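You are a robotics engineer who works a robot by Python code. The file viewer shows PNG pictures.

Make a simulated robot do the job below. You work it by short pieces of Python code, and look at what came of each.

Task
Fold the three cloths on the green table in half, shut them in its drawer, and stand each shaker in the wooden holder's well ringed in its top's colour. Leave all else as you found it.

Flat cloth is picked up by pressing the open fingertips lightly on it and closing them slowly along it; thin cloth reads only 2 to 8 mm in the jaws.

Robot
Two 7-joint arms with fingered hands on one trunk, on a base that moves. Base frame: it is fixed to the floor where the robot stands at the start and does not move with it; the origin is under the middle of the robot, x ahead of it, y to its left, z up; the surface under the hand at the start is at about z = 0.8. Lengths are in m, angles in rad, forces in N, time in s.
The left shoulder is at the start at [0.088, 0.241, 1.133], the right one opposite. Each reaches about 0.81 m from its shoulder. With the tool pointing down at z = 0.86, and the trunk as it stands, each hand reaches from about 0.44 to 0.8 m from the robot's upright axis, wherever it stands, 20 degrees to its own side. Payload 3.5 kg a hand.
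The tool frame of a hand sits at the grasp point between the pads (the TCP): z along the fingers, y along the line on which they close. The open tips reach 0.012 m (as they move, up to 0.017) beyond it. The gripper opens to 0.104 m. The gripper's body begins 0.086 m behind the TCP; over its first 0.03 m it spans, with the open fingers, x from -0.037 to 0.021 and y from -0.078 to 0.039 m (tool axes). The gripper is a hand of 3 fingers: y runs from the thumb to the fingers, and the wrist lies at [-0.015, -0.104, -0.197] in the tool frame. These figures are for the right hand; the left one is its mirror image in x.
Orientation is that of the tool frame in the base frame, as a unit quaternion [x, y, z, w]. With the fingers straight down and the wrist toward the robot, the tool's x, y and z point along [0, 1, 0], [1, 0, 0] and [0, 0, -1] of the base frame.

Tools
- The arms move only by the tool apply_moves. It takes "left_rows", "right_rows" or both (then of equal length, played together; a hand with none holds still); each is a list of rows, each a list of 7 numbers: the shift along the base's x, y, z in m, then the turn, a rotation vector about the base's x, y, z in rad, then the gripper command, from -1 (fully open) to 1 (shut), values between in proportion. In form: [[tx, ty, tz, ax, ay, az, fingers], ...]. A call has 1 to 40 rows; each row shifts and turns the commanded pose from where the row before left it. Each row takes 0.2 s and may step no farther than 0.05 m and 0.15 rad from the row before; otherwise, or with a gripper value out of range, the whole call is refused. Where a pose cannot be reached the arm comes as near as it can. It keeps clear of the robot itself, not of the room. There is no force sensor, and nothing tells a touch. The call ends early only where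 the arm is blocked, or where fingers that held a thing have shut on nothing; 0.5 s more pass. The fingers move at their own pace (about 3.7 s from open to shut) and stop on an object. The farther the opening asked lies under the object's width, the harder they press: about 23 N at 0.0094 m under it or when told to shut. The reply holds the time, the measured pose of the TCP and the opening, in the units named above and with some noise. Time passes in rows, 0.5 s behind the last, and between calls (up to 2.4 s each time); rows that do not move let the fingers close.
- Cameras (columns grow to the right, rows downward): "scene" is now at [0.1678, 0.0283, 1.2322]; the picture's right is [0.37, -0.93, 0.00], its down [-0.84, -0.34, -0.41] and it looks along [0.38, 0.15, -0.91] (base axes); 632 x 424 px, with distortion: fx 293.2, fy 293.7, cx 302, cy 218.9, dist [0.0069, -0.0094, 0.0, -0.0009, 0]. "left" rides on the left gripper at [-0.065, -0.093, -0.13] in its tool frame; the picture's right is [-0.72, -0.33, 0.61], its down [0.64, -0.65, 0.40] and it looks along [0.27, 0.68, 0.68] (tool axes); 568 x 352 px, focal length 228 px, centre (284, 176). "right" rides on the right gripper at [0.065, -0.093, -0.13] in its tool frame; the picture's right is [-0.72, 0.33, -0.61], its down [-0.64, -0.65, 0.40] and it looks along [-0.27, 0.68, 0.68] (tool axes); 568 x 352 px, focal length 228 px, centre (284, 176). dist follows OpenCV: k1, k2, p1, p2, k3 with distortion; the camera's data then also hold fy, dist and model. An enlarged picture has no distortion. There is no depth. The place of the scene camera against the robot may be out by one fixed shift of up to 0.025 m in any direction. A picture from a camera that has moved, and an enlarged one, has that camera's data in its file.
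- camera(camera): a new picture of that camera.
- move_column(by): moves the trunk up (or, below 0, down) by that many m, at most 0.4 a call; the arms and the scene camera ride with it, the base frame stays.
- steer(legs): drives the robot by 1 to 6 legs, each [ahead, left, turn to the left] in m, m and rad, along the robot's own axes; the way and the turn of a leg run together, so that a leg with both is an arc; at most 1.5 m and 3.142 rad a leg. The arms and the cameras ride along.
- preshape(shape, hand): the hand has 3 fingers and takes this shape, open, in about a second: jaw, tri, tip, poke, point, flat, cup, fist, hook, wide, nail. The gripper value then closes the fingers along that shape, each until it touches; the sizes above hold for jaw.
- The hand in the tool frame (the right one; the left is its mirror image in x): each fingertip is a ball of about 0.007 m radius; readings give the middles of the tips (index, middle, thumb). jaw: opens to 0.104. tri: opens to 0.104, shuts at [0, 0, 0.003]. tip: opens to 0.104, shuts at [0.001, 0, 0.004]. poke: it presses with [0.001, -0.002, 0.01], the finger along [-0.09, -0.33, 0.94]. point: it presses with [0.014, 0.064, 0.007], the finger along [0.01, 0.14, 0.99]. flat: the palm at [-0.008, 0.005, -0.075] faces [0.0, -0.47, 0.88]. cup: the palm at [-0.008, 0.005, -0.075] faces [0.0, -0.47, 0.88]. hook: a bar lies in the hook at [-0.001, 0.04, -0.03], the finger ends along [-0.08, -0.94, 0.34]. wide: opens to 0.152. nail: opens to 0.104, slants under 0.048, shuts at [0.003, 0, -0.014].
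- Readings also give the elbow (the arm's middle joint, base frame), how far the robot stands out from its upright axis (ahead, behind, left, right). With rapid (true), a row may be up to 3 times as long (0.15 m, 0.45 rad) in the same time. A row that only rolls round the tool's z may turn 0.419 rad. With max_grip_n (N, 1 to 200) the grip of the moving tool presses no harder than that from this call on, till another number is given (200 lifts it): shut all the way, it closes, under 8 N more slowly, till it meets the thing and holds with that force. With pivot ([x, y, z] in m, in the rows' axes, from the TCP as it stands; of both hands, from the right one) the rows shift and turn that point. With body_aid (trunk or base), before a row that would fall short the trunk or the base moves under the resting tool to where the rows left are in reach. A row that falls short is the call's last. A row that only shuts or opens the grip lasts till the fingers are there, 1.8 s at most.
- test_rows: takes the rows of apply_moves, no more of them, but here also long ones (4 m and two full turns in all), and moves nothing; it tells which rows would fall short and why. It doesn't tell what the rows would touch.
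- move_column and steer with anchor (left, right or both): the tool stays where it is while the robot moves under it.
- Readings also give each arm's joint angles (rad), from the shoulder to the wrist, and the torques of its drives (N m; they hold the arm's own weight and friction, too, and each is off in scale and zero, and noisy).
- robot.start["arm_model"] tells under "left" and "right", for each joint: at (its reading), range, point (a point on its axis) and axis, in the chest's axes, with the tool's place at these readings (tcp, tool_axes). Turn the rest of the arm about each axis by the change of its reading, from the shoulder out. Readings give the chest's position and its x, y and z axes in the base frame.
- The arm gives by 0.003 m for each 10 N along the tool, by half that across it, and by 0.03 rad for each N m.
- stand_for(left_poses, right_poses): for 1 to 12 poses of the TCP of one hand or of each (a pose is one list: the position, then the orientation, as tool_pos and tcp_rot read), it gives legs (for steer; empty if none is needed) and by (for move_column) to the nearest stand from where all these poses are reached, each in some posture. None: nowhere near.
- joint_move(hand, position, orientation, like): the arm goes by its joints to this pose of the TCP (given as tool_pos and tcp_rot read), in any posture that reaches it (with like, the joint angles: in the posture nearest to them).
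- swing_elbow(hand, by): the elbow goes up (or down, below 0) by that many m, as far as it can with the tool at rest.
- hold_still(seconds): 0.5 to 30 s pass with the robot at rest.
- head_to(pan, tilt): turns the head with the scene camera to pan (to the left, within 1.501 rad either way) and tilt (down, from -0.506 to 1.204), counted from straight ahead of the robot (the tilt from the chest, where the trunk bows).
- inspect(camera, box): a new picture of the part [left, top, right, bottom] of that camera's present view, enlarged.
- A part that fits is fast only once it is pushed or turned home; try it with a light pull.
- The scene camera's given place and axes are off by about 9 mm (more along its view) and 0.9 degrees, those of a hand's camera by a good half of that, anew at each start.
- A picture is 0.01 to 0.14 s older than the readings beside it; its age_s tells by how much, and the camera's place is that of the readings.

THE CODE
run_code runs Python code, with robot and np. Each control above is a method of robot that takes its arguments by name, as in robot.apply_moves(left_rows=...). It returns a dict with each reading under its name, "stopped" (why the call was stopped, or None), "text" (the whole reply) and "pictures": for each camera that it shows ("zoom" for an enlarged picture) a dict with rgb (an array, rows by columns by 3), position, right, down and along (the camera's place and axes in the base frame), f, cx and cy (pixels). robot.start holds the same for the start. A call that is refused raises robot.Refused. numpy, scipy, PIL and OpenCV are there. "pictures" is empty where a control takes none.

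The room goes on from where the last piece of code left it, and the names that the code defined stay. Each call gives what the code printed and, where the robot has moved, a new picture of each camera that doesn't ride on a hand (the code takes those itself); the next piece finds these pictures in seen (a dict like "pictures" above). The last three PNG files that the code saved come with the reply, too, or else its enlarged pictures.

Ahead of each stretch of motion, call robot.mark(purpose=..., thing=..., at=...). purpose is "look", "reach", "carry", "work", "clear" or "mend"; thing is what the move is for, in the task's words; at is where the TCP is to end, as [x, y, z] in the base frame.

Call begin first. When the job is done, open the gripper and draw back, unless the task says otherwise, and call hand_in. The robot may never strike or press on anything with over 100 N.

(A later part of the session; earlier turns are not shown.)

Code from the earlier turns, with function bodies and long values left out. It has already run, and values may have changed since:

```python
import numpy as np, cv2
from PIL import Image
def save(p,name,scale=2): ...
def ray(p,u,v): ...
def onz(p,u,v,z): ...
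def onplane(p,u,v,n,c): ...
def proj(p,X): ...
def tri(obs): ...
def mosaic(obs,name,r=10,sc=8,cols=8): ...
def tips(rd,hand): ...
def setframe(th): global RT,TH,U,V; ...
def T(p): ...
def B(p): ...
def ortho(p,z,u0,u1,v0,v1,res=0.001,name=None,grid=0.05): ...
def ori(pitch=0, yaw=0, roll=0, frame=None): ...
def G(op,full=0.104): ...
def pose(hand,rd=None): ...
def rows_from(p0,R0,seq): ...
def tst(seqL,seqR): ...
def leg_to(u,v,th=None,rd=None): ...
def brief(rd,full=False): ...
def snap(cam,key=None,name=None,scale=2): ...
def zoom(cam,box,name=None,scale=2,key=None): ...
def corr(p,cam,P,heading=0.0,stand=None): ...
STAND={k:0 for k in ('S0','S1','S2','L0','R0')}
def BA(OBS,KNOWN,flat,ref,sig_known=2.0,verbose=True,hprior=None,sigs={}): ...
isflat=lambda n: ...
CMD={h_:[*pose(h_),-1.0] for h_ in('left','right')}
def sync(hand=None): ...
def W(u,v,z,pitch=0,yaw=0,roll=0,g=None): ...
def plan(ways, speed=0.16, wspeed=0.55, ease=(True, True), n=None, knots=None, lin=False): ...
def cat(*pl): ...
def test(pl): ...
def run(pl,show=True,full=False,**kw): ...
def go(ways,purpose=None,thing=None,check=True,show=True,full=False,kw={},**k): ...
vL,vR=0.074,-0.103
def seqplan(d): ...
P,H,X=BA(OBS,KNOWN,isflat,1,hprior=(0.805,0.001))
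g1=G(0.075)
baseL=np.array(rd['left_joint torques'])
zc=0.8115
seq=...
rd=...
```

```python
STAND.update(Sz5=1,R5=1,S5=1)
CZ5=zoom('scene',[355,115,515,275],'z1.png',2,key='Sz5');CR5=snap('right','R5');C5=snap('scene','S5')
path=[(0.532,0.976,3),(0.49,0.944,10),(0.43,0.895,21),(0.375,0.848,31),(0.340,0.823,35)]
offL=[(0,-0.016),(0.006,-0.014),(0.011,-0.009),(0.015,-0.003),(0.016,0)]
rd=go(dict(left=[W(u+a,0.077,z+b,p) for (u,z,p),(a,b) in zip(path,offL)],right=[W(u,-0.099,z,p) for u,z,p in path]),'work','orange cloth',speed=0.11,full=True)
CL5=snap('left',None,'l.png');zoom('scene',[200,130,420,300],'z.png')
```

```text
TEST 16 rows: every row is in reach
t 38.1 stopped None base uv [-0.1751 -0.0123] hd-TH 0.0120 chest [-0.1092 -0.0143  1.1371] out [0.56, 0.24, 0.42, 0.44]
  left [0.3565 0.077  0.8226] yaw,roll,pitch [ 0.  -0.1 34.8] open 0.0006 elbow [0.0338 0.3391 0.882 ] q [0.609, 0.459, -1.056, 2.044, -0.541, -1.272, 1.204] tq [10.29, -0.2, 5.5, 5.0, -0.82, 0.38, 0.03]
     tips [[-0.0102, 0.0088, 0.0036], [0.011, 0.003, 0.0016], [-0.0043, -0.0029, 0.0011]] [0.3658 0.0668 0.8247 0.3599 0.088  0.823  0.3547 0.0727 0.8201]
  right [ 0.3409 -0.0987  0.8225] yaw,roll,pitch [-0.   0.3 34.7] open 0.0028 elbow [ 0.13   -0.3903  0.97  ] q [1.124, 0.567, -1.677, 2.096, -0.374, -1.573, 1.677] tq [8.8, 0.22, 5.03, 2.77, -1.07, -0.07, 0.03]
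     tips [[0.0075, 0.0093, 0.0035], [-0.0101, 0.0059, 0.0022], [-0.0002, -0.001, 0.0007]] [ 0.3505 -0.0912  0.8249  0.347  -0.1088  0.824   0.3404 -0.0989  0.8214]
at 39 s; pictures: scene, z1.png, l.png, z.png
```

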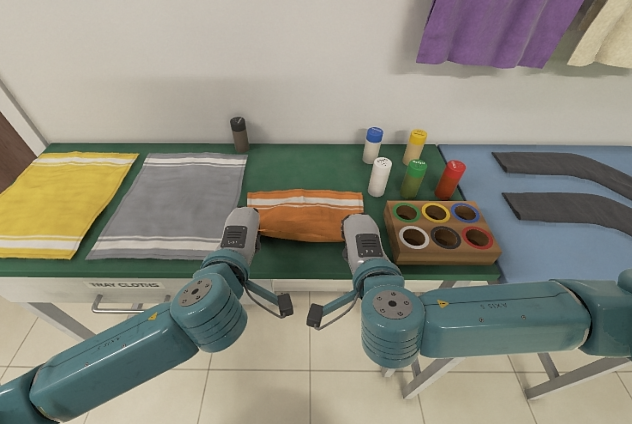

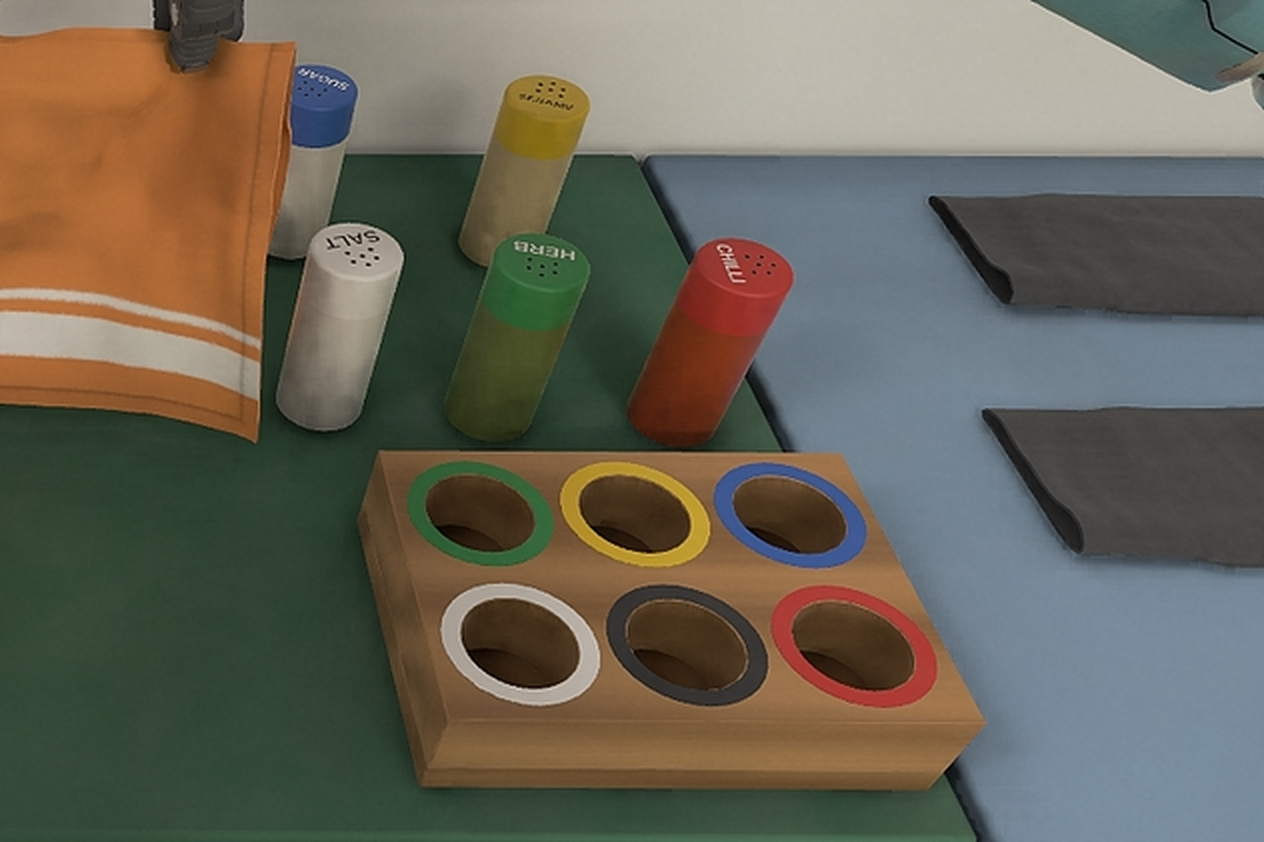

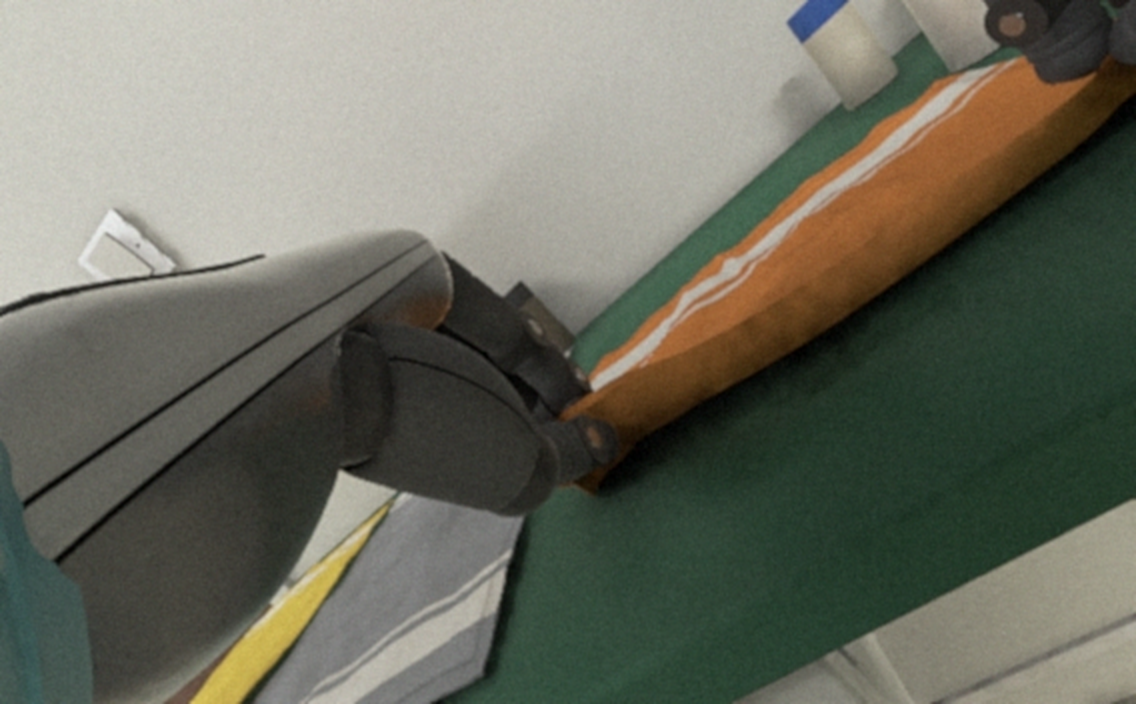

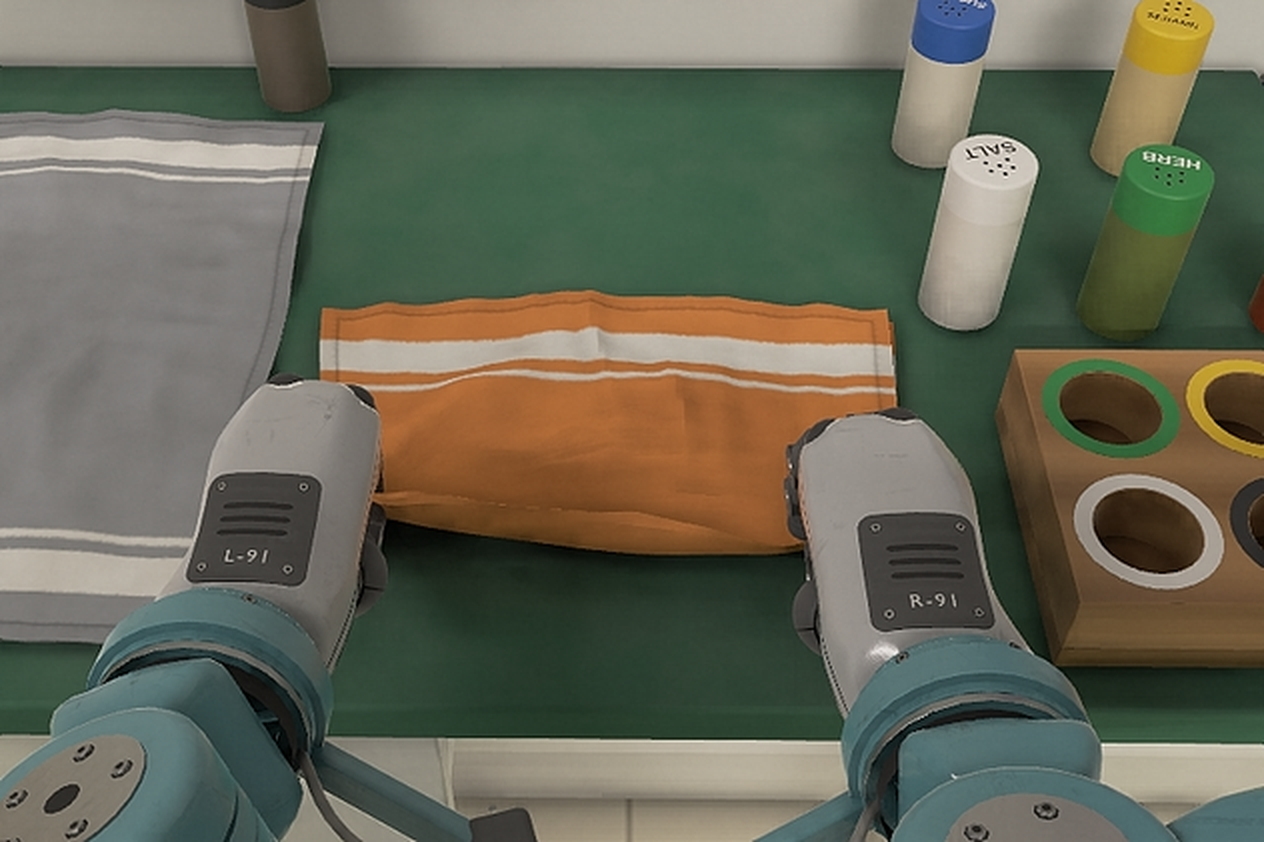

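```python
robot.mark(purpose='clear',thing='orange cloth',at=B([0.30,-0.103,0.885]).tolist())
def release_seq(u,v,g):
    return [W(u,v,0.8235,35,g=g),W(u-0.001,v,0.826,35,g=g),W(u-0.003,v,0.8285,34,g=g),W(u-0.007,v,0.831,33,g=g),W(u-0.014,v,0.834,31,g=g),W(u-0.024,v,0.839,28,g=g),W(u-0.036,v,0.848,24,g=g),W(u-0.046,v,0.860,19,g=g),W(u-0.052,v,0.873,13,g=g),W(u-0.054,v,0.883,8,g=g),W(u-0.054,v,0.888,5,g=g)]
pl=seqplan(dict(left=release_seq(0.356,0.077,g1),right=release_seq(0.340,-0.099,g1)))
if test(pl): rd=run(pl,full=True)
CL5=snap('left',None,'l.png');CR5=snap('right',None,'r.png');Zz=zoom('scene',[200,130,420,300],'z.png')
```

```text
TEST 11 rows: every row is in reach
t 42.3 stopped None base uv [-0.1751 -0.0123] hd-TH 0.0120 chest [-0.109  -0.0143  1.1363] out [0.55, 0.24, 0.38, 0.44]
  left [0.3021 0.0774 0.8881] yaw,roll,pitch [-0.1  0.2  5. ] open 0.0731 elbow [0.0962 0.2986 0.907 ] q [0.82, 0.302, -0.803, 2.222, 0.147, -1.922, 0.876] tq [13.29, -0.86, 5.63, 3.29, -0.4, 0.55, 0.05]
     tips [[-0.0059, 0.0436, 0.0046], [0.0112, 0.044, 0.0042], [-0.0003, -0.0446, 0.0027]] [0.3459 0.0715 0.8873 0.3463 0.0886 0.8878 0.2579 0.0772 0.8815]
  right [ 0.2875 -0.099   0.8879] yaw,roll,pitch [-0.  -0.1  5. ] open 0.0756 elbow [ 0.1596 -0.3865  1.014 ] q [1.285, 0.555, -1.311, 2.281, 0.499, -1.808, 1.452] tq [9.92, 0.45, 5.07, 1.36, -0.72, 0.24, 0.01]
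     tips [[0.0057, 0.0436, 0.0036], [-0.0108, 0.0442, 0.0039], [-0.0004, -0.0447, 0.0028]] [ 0.3312 -0.0933  0.8881  0.3318 -0.1098  0.8879  0.2432 -0.0994  0.8812]
at 42 s; pictures: scene, l.png, r.png, z.png
```

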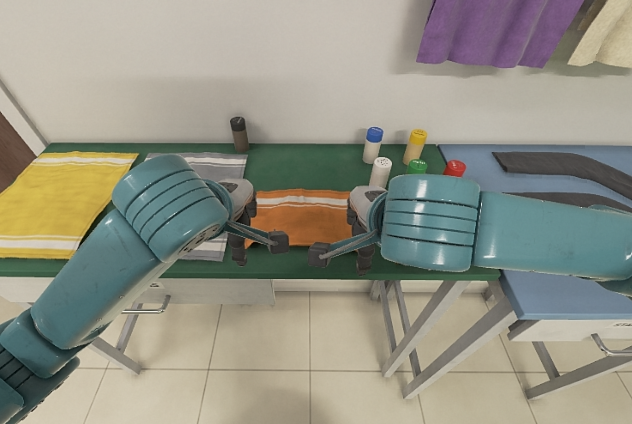

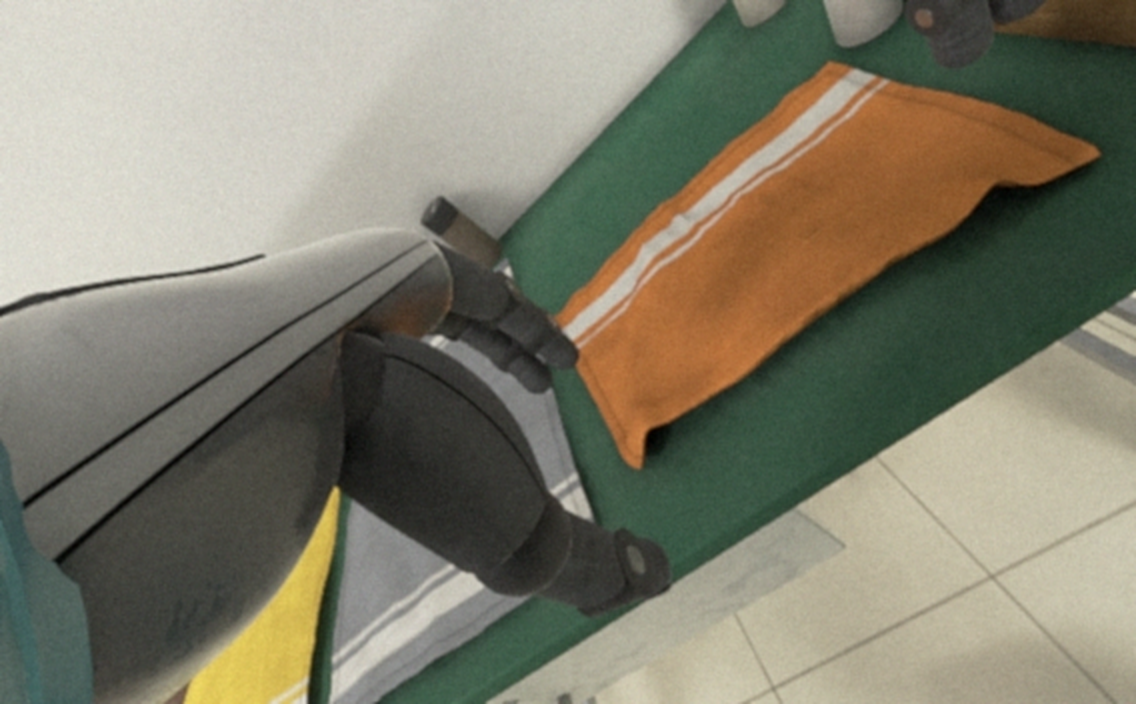

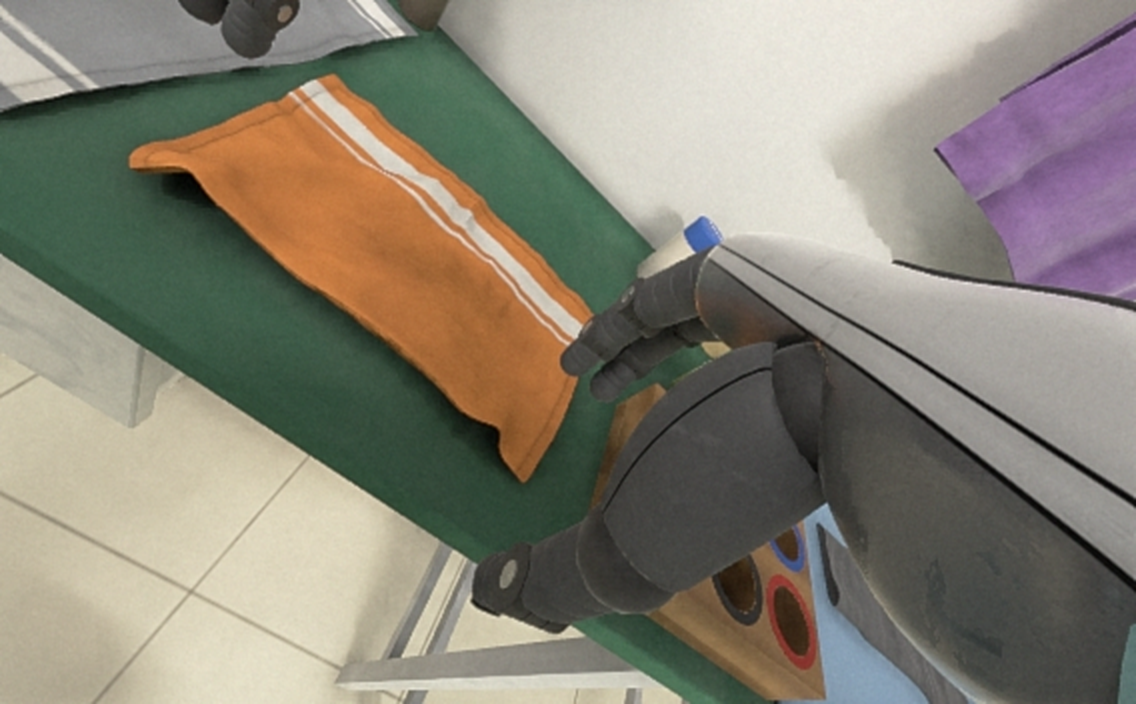

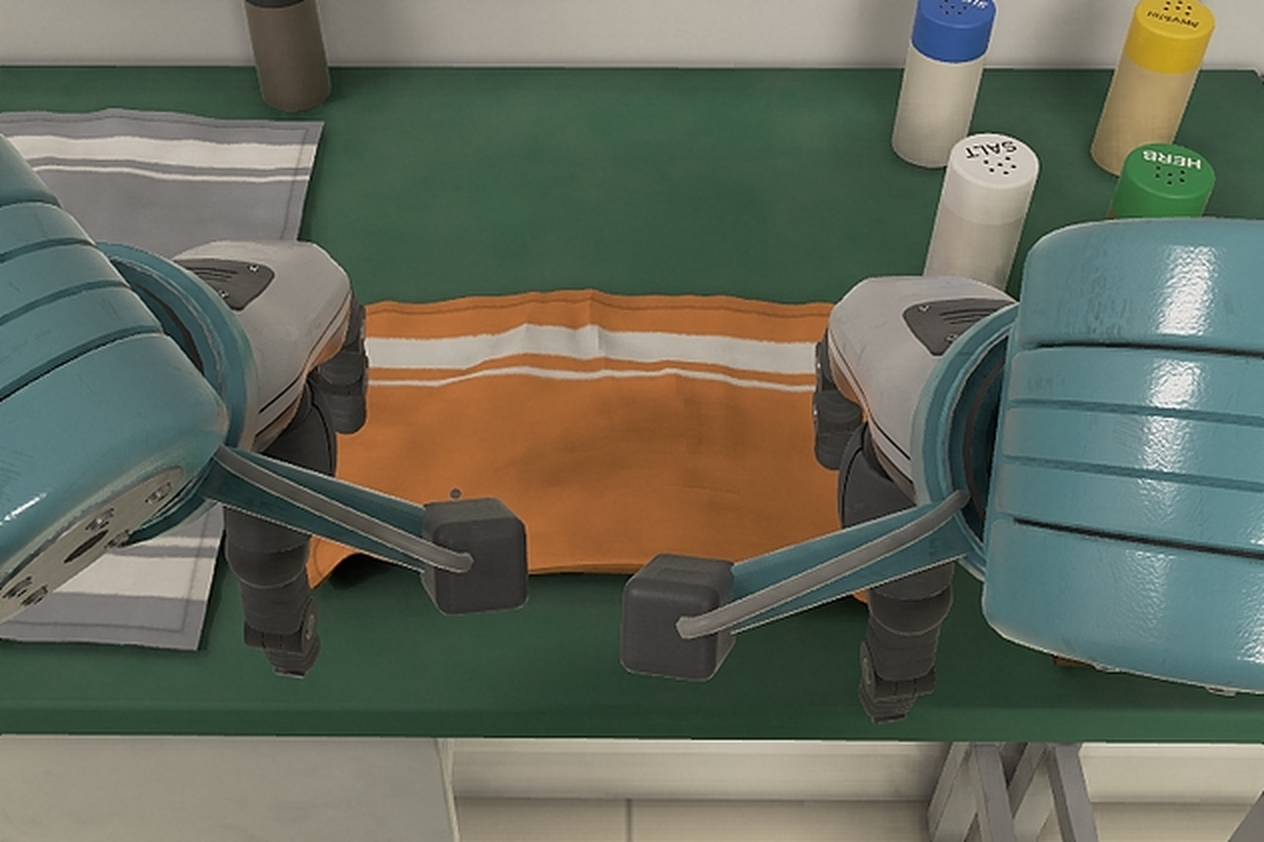

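```python
A=ortho(CL5,H,0.25,0.7,-0.2,0.2,res=0.0007,grid=0.02);Bm=ortho(CR5,H,0.25,0.7,-0.2,0.2,res=0.0007,grid=0.02)
o=Image.new('RGB',(A.width*2,A.height));o.paste(A,(0,0));o.paste(Bm,(A.width,0));o.save('o2.png')
def drive(u,v,th=None,anchor=None):
    kw={'anchor':anchor} if anchor else {}
    rd=robot.steer(legs=[leg_to(u,v,th)],**kw);brief(rd);sync();return rd
robot.mark(purpose='reach',thing='grey cloth',at=B([0.288,0.17,0.888]).tolist())
rd=drive(-0.175,0.256)
STAND.update(S6=2,L6=2,R6=2)
C6=snap('scene','S6');CL6=snap('left','L6');CR6=snap('right','R6')
ims=[ortho(c,H,0.25,0.7,0.06,0.44,res=0.0009,grid=0.02) for c in (C6,CL6,CR6)]
def side(ims,name):
    o=Image.new('RGB',(sum(i.width for i in ims),max(i.height for i in ims)));x=0
    for i in ims:o.paste(i,(x,0));x+=i.width
    o.save(name)
side(ims,'o.png')
```

```text
t 44.5 stopped None base uv [-0.1747  0.2549] hd-TH 0.0070 chest [-0.1091  0.2549  1.1363] out [0.55, 0.24, 0.38, 0.44]
  left [0.3028 0.3452 0.8874] yaw,roll,pitch [-0.3  0.1  4.9] open 0.0731 elbow [0.0969 0.5674 0.906 ] q [0.82, 0.302, -0.801, 2.218, 0.147, -1.92, 0.876] tq [13.81, -1.07, 5.31, 3.55, -0.49, 0.58, 0.05]
  right [0.2868 0.1689 0.8878] yaw,roll,pitch [-0.2 -0.1  5. ] open 0.0756 elbow [ 0.1575 -0.1188  1.014 ] q [1.283, 0.555, -1.312, 2.283, 0.496, -1.808, 1.454] tq [9.08, 0.54, 5.13, 1.88, -0.84, 0.18, 0.08]
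at 44 s; pictures: scene, o2.png, o.png
```

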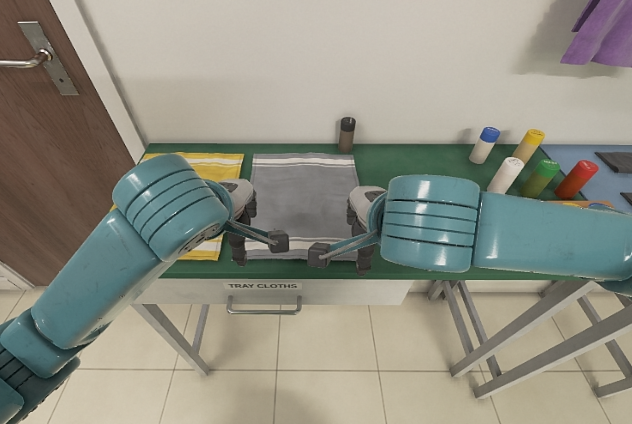

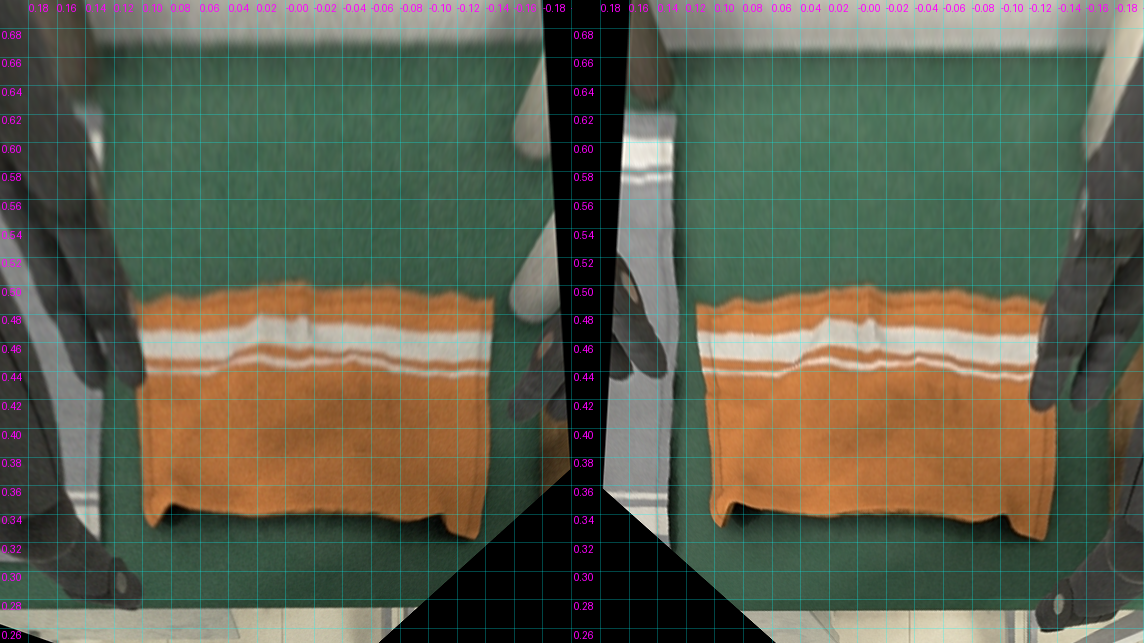

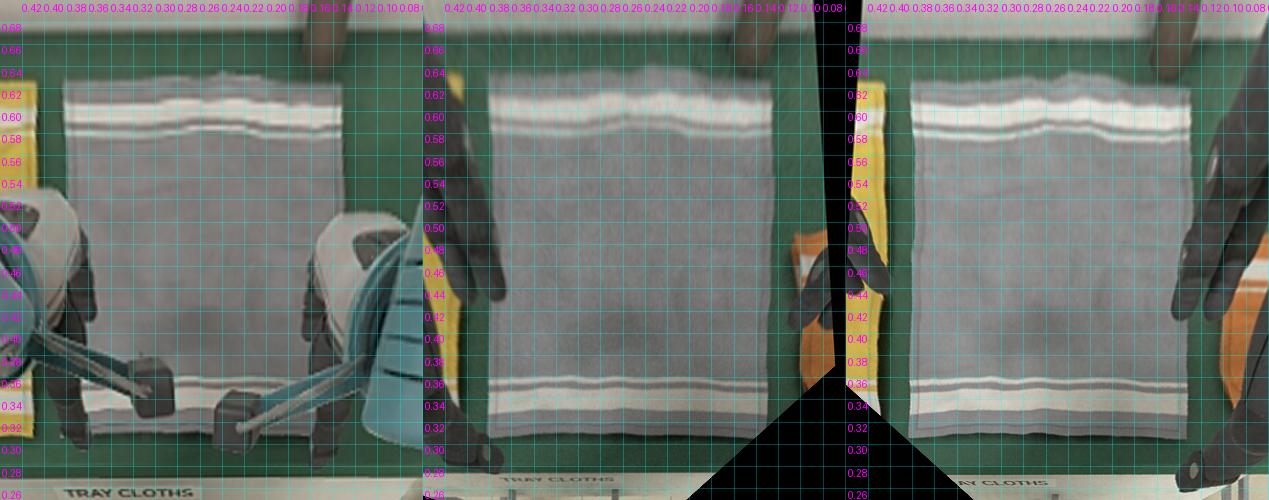

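```python
def pinch_mid(um,vl,vr,thing,zl=0.8115,zr=0.8095,g=g1):
    pl=plan(dict(left=[W(um-0.045,vl,0.865,1.5,g=g),W(um,vl,0.828,0.5,g=g)],right=[W(um-0.045,vr,0.865,1.5,g=g),W(um,vr,0.826,0.5,g=g)]),speed=0.15,ease=(True,True))
    rows=pl;keep={h_:list(CMD[h_]) for h_ in CMD}
    d={'left':pl['left'][1]+[W(um,vl,zl+dz,0.5,g=g) for dz in(0.009,0.003,0)],'right':pl['right'][1]+[W(um,vr,zr+dz,0.5,g=g) for dz in(0.009,0.003,0)]}
    pl=seqplan(d)
    if not test(pl): return
    robot.mark(purpose='reach',thing=thing,at=B([um,vr,zr]).tolist())
    rd=run(pl,full=True)
    return rd
def close_slow(thing,n=18,hands=('left','right')):
    robot.mark(purpose='work',thing=thing,at=[float(x) for x in CMD[hands[-1]][0]])
    pl=seqplan({h_:[(CMD[h_][0],CMD[h_][1],g) for g in list(np.linspace(CMD[h_][2],1,n+1)[1:])+[1,1]] for h_ in hands})
    return run(pl,full=True)
rd=pinch_mid(0.465,0.344,0.168,'grey cloth')
if rd and not rd['stopped']:
    rd=close_slow('grey cloth')
C=snap('scene');CL5=snap('left',None,'l.png');zoom('scene',[200,130,420,280],'z.png');ortho(C,H,0.25,0.7,0.06,0.44,res=0.0007,grid=0.02,name='o.png')
```

```text
TEST 12 rows: every row is in reach
t 47.4 stopped None base uv [-0.1747  0.2553] hd-TH 0.0070 chest [-0.1099  0.2553  1.1368] out [0.72, 0.24, 0.34, 0.39]
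  left [0.4656 0.3445 0.8138] yaw,roll,pitch [ 0.1 -0.   0.8] open 0.0728 elbow [0.1423 0.5237 0.942 ] q [1.007, 0.147, -0.744, 1.363, 0.22, -1.382, 0.682] tq [15.35, -0.34, 4.4, 3.88, -0.04, 0.29, -0.05]
     tips [[-0.0059, 0.0436, 0.0046], [0.0112, 0.044, 0.0042], [-0.0003, -0.0446, 0.0027]] [0.5093 0.3387 0.8098 0.5097 0.3558 0.8102 0.4211 0.3441 0.8105]
  right [0.4654 0.1688 0.8122] yaw,roll,pitch [ 0.1 -0.1  0.8] open 0.075 elbow [ 0.1795 -0.0613  1.012 ] q [1.309, 0.353, -1.286, 1.379, 0.572, -1.241, 1.054] tq [10.37, -0.44, 3.89, 1.04, 0.06, 0.26, -0.01]
     tips [[0.0057, 0.0436, 0.0036], [-0.0108, 0.0442, 0.0039], [0.0003, -0.0458, 0.0032]] [0.509  0.1745 0.8092 0.5097 0.158  0.8089 0.4197 0.169  0.8084]
t 54.9 stopped None base uv [-0.1746  0.2553] hd-TH 0.0070 chest [-0.1098  0.2555  1.1367] out [0.69, 0.24, 0.34, 0.39]
  left [0.4649 0.344  0.8135] yaw,roll,pitch [ 0.1 -0.1  0.8] open 0.007 elbow [0.1414 0.5232 0.942 ] q [1.005, 0.147, -0.742, 1.365, 0.222, -1.384, 0.682] tq [16.02, -0.11, 4.43, 3.25, -0.36, -0.11, -0.08]
     tips [[-0.0061, 0.0104, 0.0035], [0.011, 0.0086, 0.0017], [-0.0018, -0.0025, -0.0001]] [0.4754 0.3379 0.8101 0.4735 0.355  0.8119 0.4624 0.3422 0.8136]
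  right [0.4648 0.1699 0.8118] yaw,roll,pitch [0.2 0.1 0.8] open 0.005 elbow [ 0.1795 -0.0613  1.012 ] q [1.307, 0.354, -1.286, 1.384, 0.571, -1.237, 1.058] tq [10.91, 1.37, 3.94, 0.64, -0.48, -0.44, -0.1]
     tips [[0.0008, 0.0086, 0.0031], [-0.0109, 0.0059, 0.0023], [-0.0009, -0.0023, -0.0002]] [0.4734 0.1707 0.8088 0.4707 0.159  0.8096 0.4625 0.169  0.812 ]
at 56 s; pictures: scene, l.png, z.png, o.png
```

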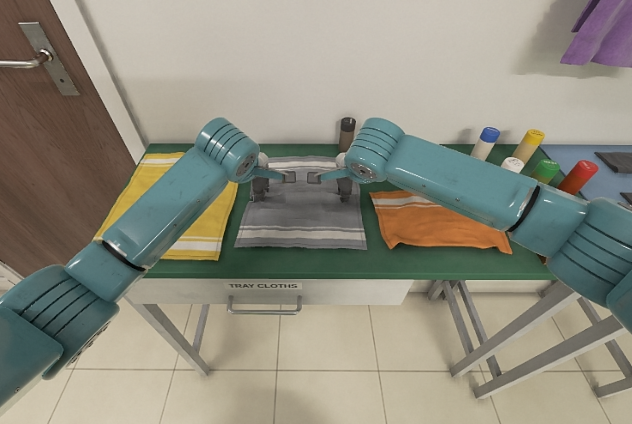

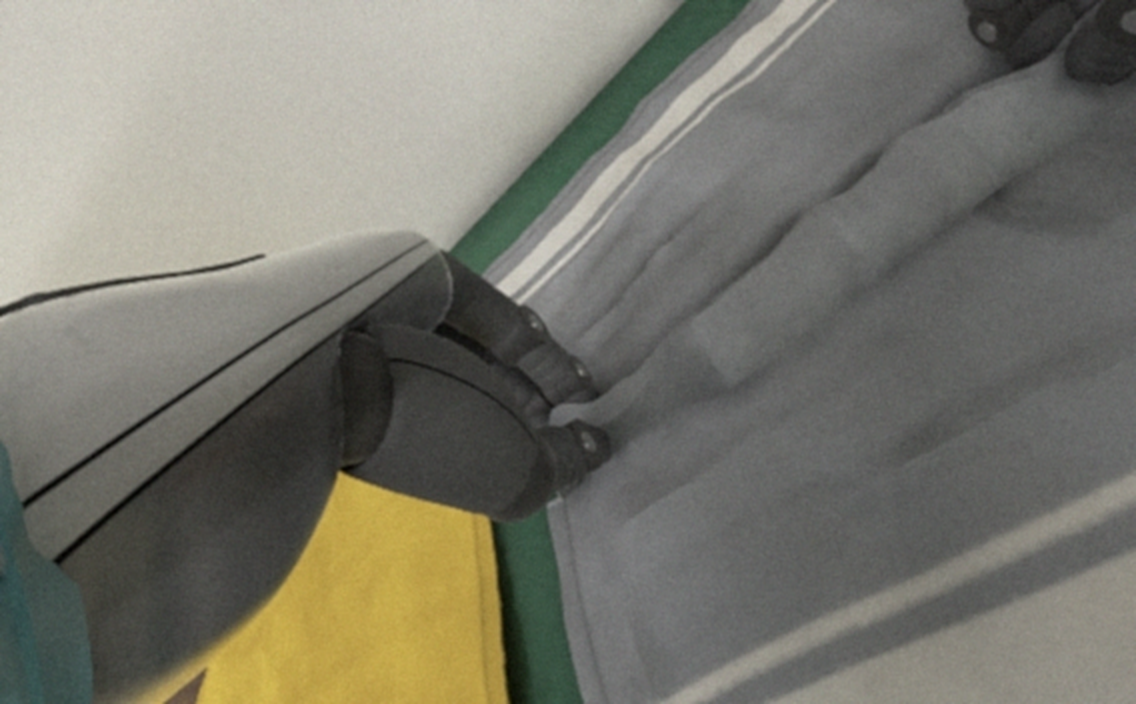

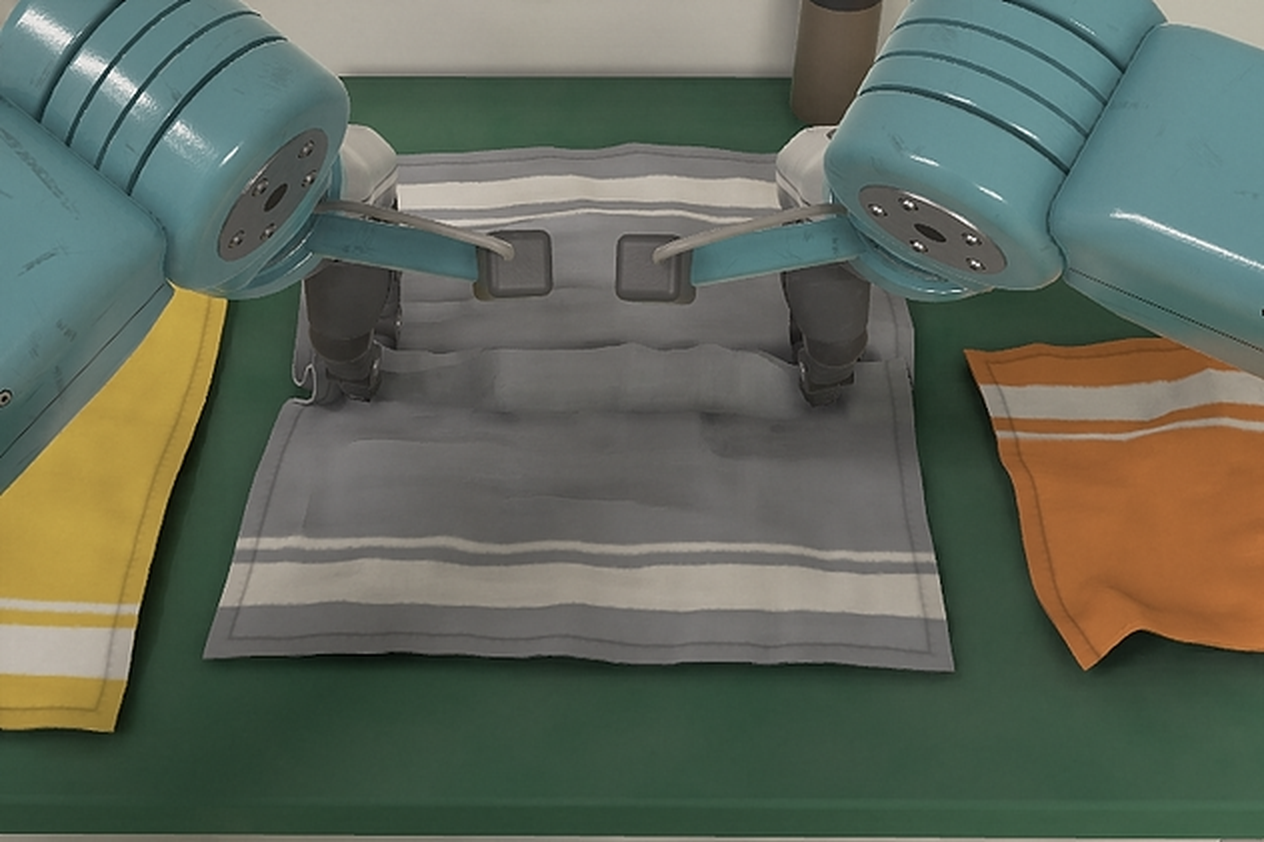

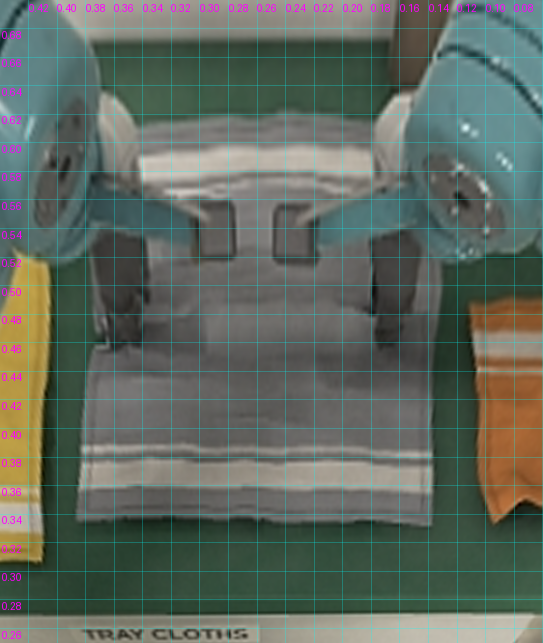

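```python
def lift_mid(vl,vr,thing):
    return go(dict(left=[W(0.472,vl,0.875,1),W(0.50,vl+0.001,0.945,2),W(0.532,vl+0.002,0.968,3)],right=[W(0.472,vr,0.875,1),W(0.50,vr-0.001,0.945,2),W(0.532,vr-0.002,0.968,3)]),'work',thing,speed=0.11,full=True)
rd=lift_mid(0.344,0.168,'grey cloth')
CL5=snap('left',None,'l.png');CR5=snap('right',None,'r.png');zoom('scene',[200,70,420,280],'z.png')
```

```text
TEST 11 rows: every row is in reach
t 58.2 stopped None base uv [-0.1747  0.2553] hd-TH 0.0070 chest [-0.109   0.2553  1.1362] out [0.76, 0.24, 0.31, 0.36]
  left [0.5324 0.346  0.9685] yaw,roll,pitch [ 0.1 -0.2  2.8] open 0.0039 elbow [0.1986 0.4937 1.047 ] q [1.401, 0.042, -0.654, 1.072, 0.342, -1.475, 0.539] tq [22.49, 0.63, 5.09, 4.14, -0.89, 0.46, -0.12]
     tips [[-0.0039, 0.0098, 0.0038], [0.011, 0.0086, 0.0017], [0.0001, -0.0012, 0.0005]] [0.5424 0.3421 0.9652 0.5411 0.357  0.9672 0.5313 0.3461 0.9679]
  right [0.5316 0.1669 0.9682] yaw,roll,pitch [0.2 0.2 2.8] open 0.0045 elbow [ 0.2103 -0.0271  1.097 ] q [1.607, 0.234, -1.161, 1.108, 0.766, -1.335, 0.803] tq [15.09, 0.97, 4.96, 1.06, -1.19, 0.18, -0.04]
     tips [[0.0018, 0.0084, 0.0042], [-0.0106, 0.0066, 0.0018], [-0.0009, -0.0023, -0.0002]] [0.5402 0.1688 0.9644 0.5383 0.1564 0.9667 0.5293 0.166  0.9683]
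at 59 s; pictures: scene, l.png, r.png, z.png
```

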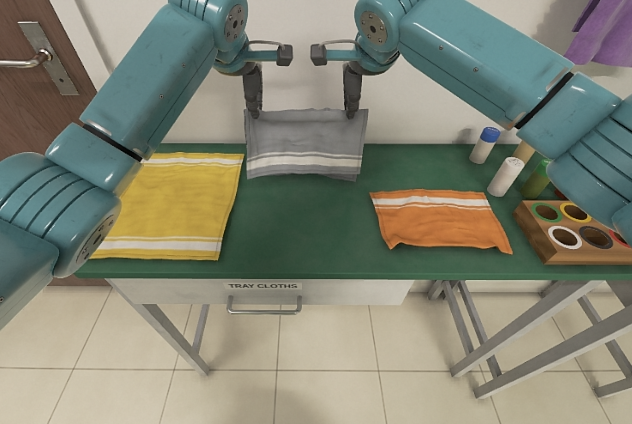

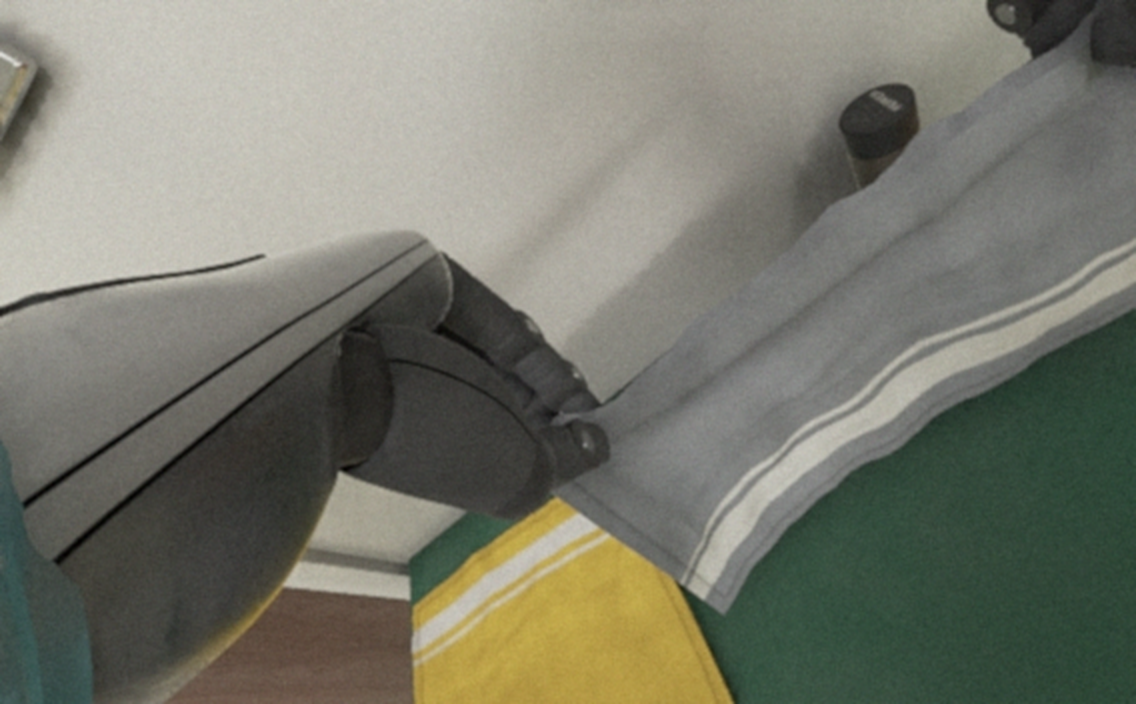

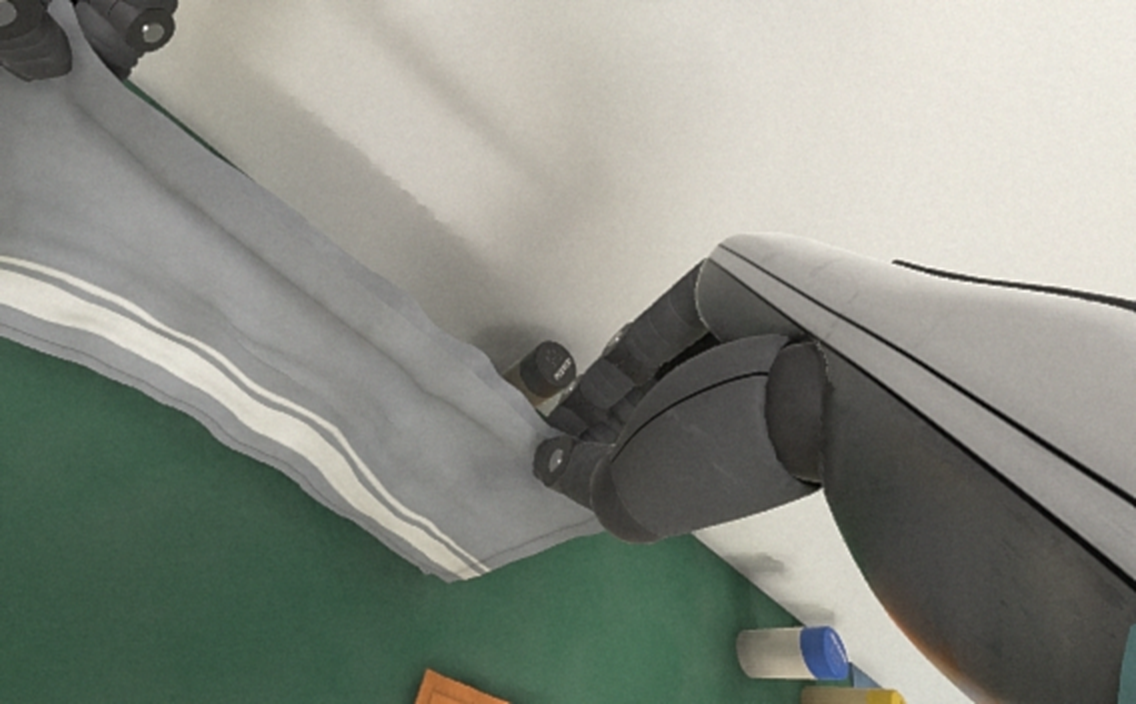

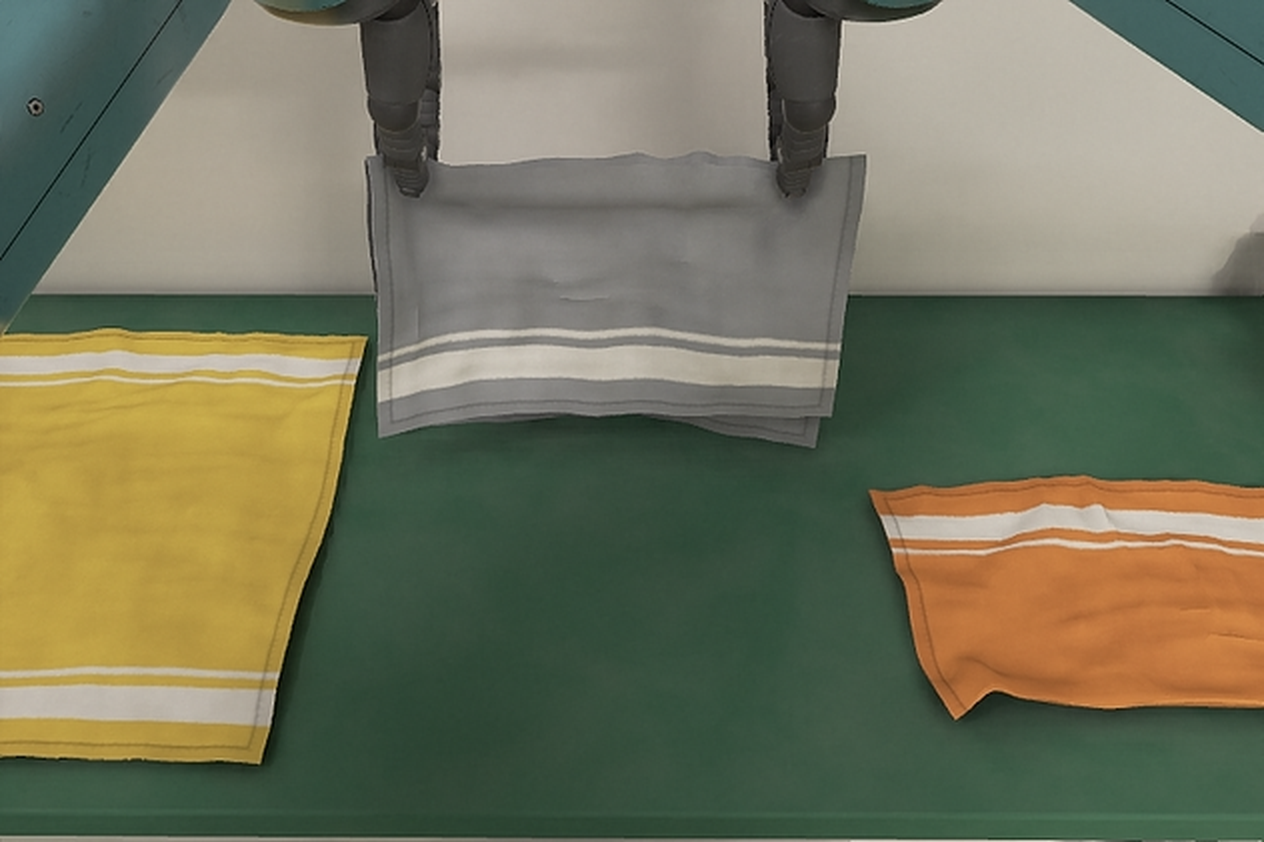

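```python
def lay(vl,vr,thing,ue=0.348):
    path=[(0.49,0.938,10),(0.435,0.892,21),(ue+0.032,0.846,31),(ue,0.822,35)]
    return go(dict(left=[W(u,vl,z,p) for u,z,p in path],right=[W(u,vr,z,p) for u,z,p in path]),'work',thing,speed=0.11,full=True)
def release_seq(u,v,g):
    return [W(u,v,0.8225,35,g=g),W(u-0.001,v,0.8245,35,g=g),W(u-0.004,v,0.827,35,g=g),W(u-0.010,v,0.8295,34,g=g),W(u-0.019,v,0.832,33,g=g),W(u-0.031,v,0.836,31,g=g),W(u-0.043,v,0.844,27,g=g),W(u-0.051,v,0.857,21,g=g),W(u-0.053,v,0.871,15,g=g),W(u-0.051,v,0.881,10,g=g),W(u-0.048,v,0.886,7,g=g)]
def let_go(vl,vr,thing,ue=0.348):
    robot.mark(purpose='clear',thing=thing,at=B([ue-0.048,vr,0.886]).tolist())
    pl=seqplan(dict(left=release_seq(ue,vl,g1),right=release_seq(ue,vr,g1)))
    if test(pl): return run(pl,full=True)
rd=lay(0.346,0.166,'grey cloth')
zoom('scene',[200,130,420,300],'z.png')
if rd and not rd['stopped']: rd=let_go(0.346,0.166,'grey cloth')
CL5=snap('left',None,'l.png');CR5=snap('right')
side([ortho(c,H,0.25,0.6,0.06,0.44,res=0.0006,grid=0.02) for c in (CL5,CR5)],'o.png')
```

```text
TEST 13 rows: every row is in reach
t 62.9 stopped None base uv [-0.1747  0.2553] hd-TH 0.0070 chest [-0.1092  0.2553  1.1366] out [0.55, 0.24, 0.42, 0.44]
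  left [0.3481 0.3455 0.8225] yaw,roll,pitch [ 0.  -0.1 35. ] open 0.0036 elbow [0.0157 0.6007 0.8701] q [0.525, 0.429, -0.988, 2.07, -0.583, -1.251, 1.141] tq [10.09, 1.3, 6.12, 5.26, -0.88, 0.17, -0.03]
     tips [[-0.0039, 0.0098, 0.0038], [0.011, 0.0086, 0.0017], [-0.0008, -0.0012, 0.001]] [0.3583 0.3416 0.825  0.3561 0.3565 0.826  0.3477 0.3447 0.821 ]
  right [0.3473 0.1662 0.8227] yaw,roll,pitch [-0.1  0.3 35.3] open 0.0042 elbow [ 0.1128 -0.1251  0.954 ] q [1.028, 0.583, -1.56, 2.082, -0.419, -1.51, 1.599] tq [8.75, 1.41, 4.97, 2.64, -1.16, -0.44, 0.03]
     tips [[0.0018, 0.0084, 0.0042], [-0.011, 0.0058, 0.0028], [-0.001, -0.0033, 0.0009]] [0.3566 0.1679 0.8241 0.3537 0.1551 0.8237 0.3452 0.1652 0.8201]
TEST 11 rows: every row is in reach
t 67.2 stopped None base uv [-0.1747  0.2553] hd-TH 0.0070 chest [-0.1092  0.2553  1.1364] out [0.54, 0.24, 0.37, 0.44]
  left [0.2993 0.3456 0.8865] yaw,roll,pitch [0.1 0.  7.3] open 0.0759 elbow [0.0778 0.5527 0.888 ] q [0.726, 0.246, -0.75, 2.251, 0.019, -1.909, 0.784] tq [12.37, -1.24, 4.49, 3.8, -0.49, 0.63, 0.02]
     tips [[-0.0051, 0.0437, 0.0042], [0.0117, 0.0436, 0.0041], [0.0005, -0.0467, 0.0026]] [0.3432 0.3405 0.8879 0.343  0.3573 0.8879 0.2533 0.346  0.878 ]
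  right [0.2995 0.1652 0.8858] yaw,roll,pitch [-0.1 -0.1  7. ] open 0.0767 elbow [ 0.1463 -0.1177  0.993 ] q [1.185, 0.55, -1.225, 2.264, 0.401, -1.801, 1.354] tq [8.95, 0.4, 4.86, 1.61, -0.94, 0.31, 0.11]
     tips [[0.0053, 0.0445, 0.0048], [-0.0111, 0.0448, 0.0045], [-0.0004, -0.0448, 0.003]] [0.3443 0.1704 0.8865 0.3445 0.154  0.8868 0.2555 0.1649 0.8773]
at 67 s; pictures: scene, z.png, l.png, o.png
```

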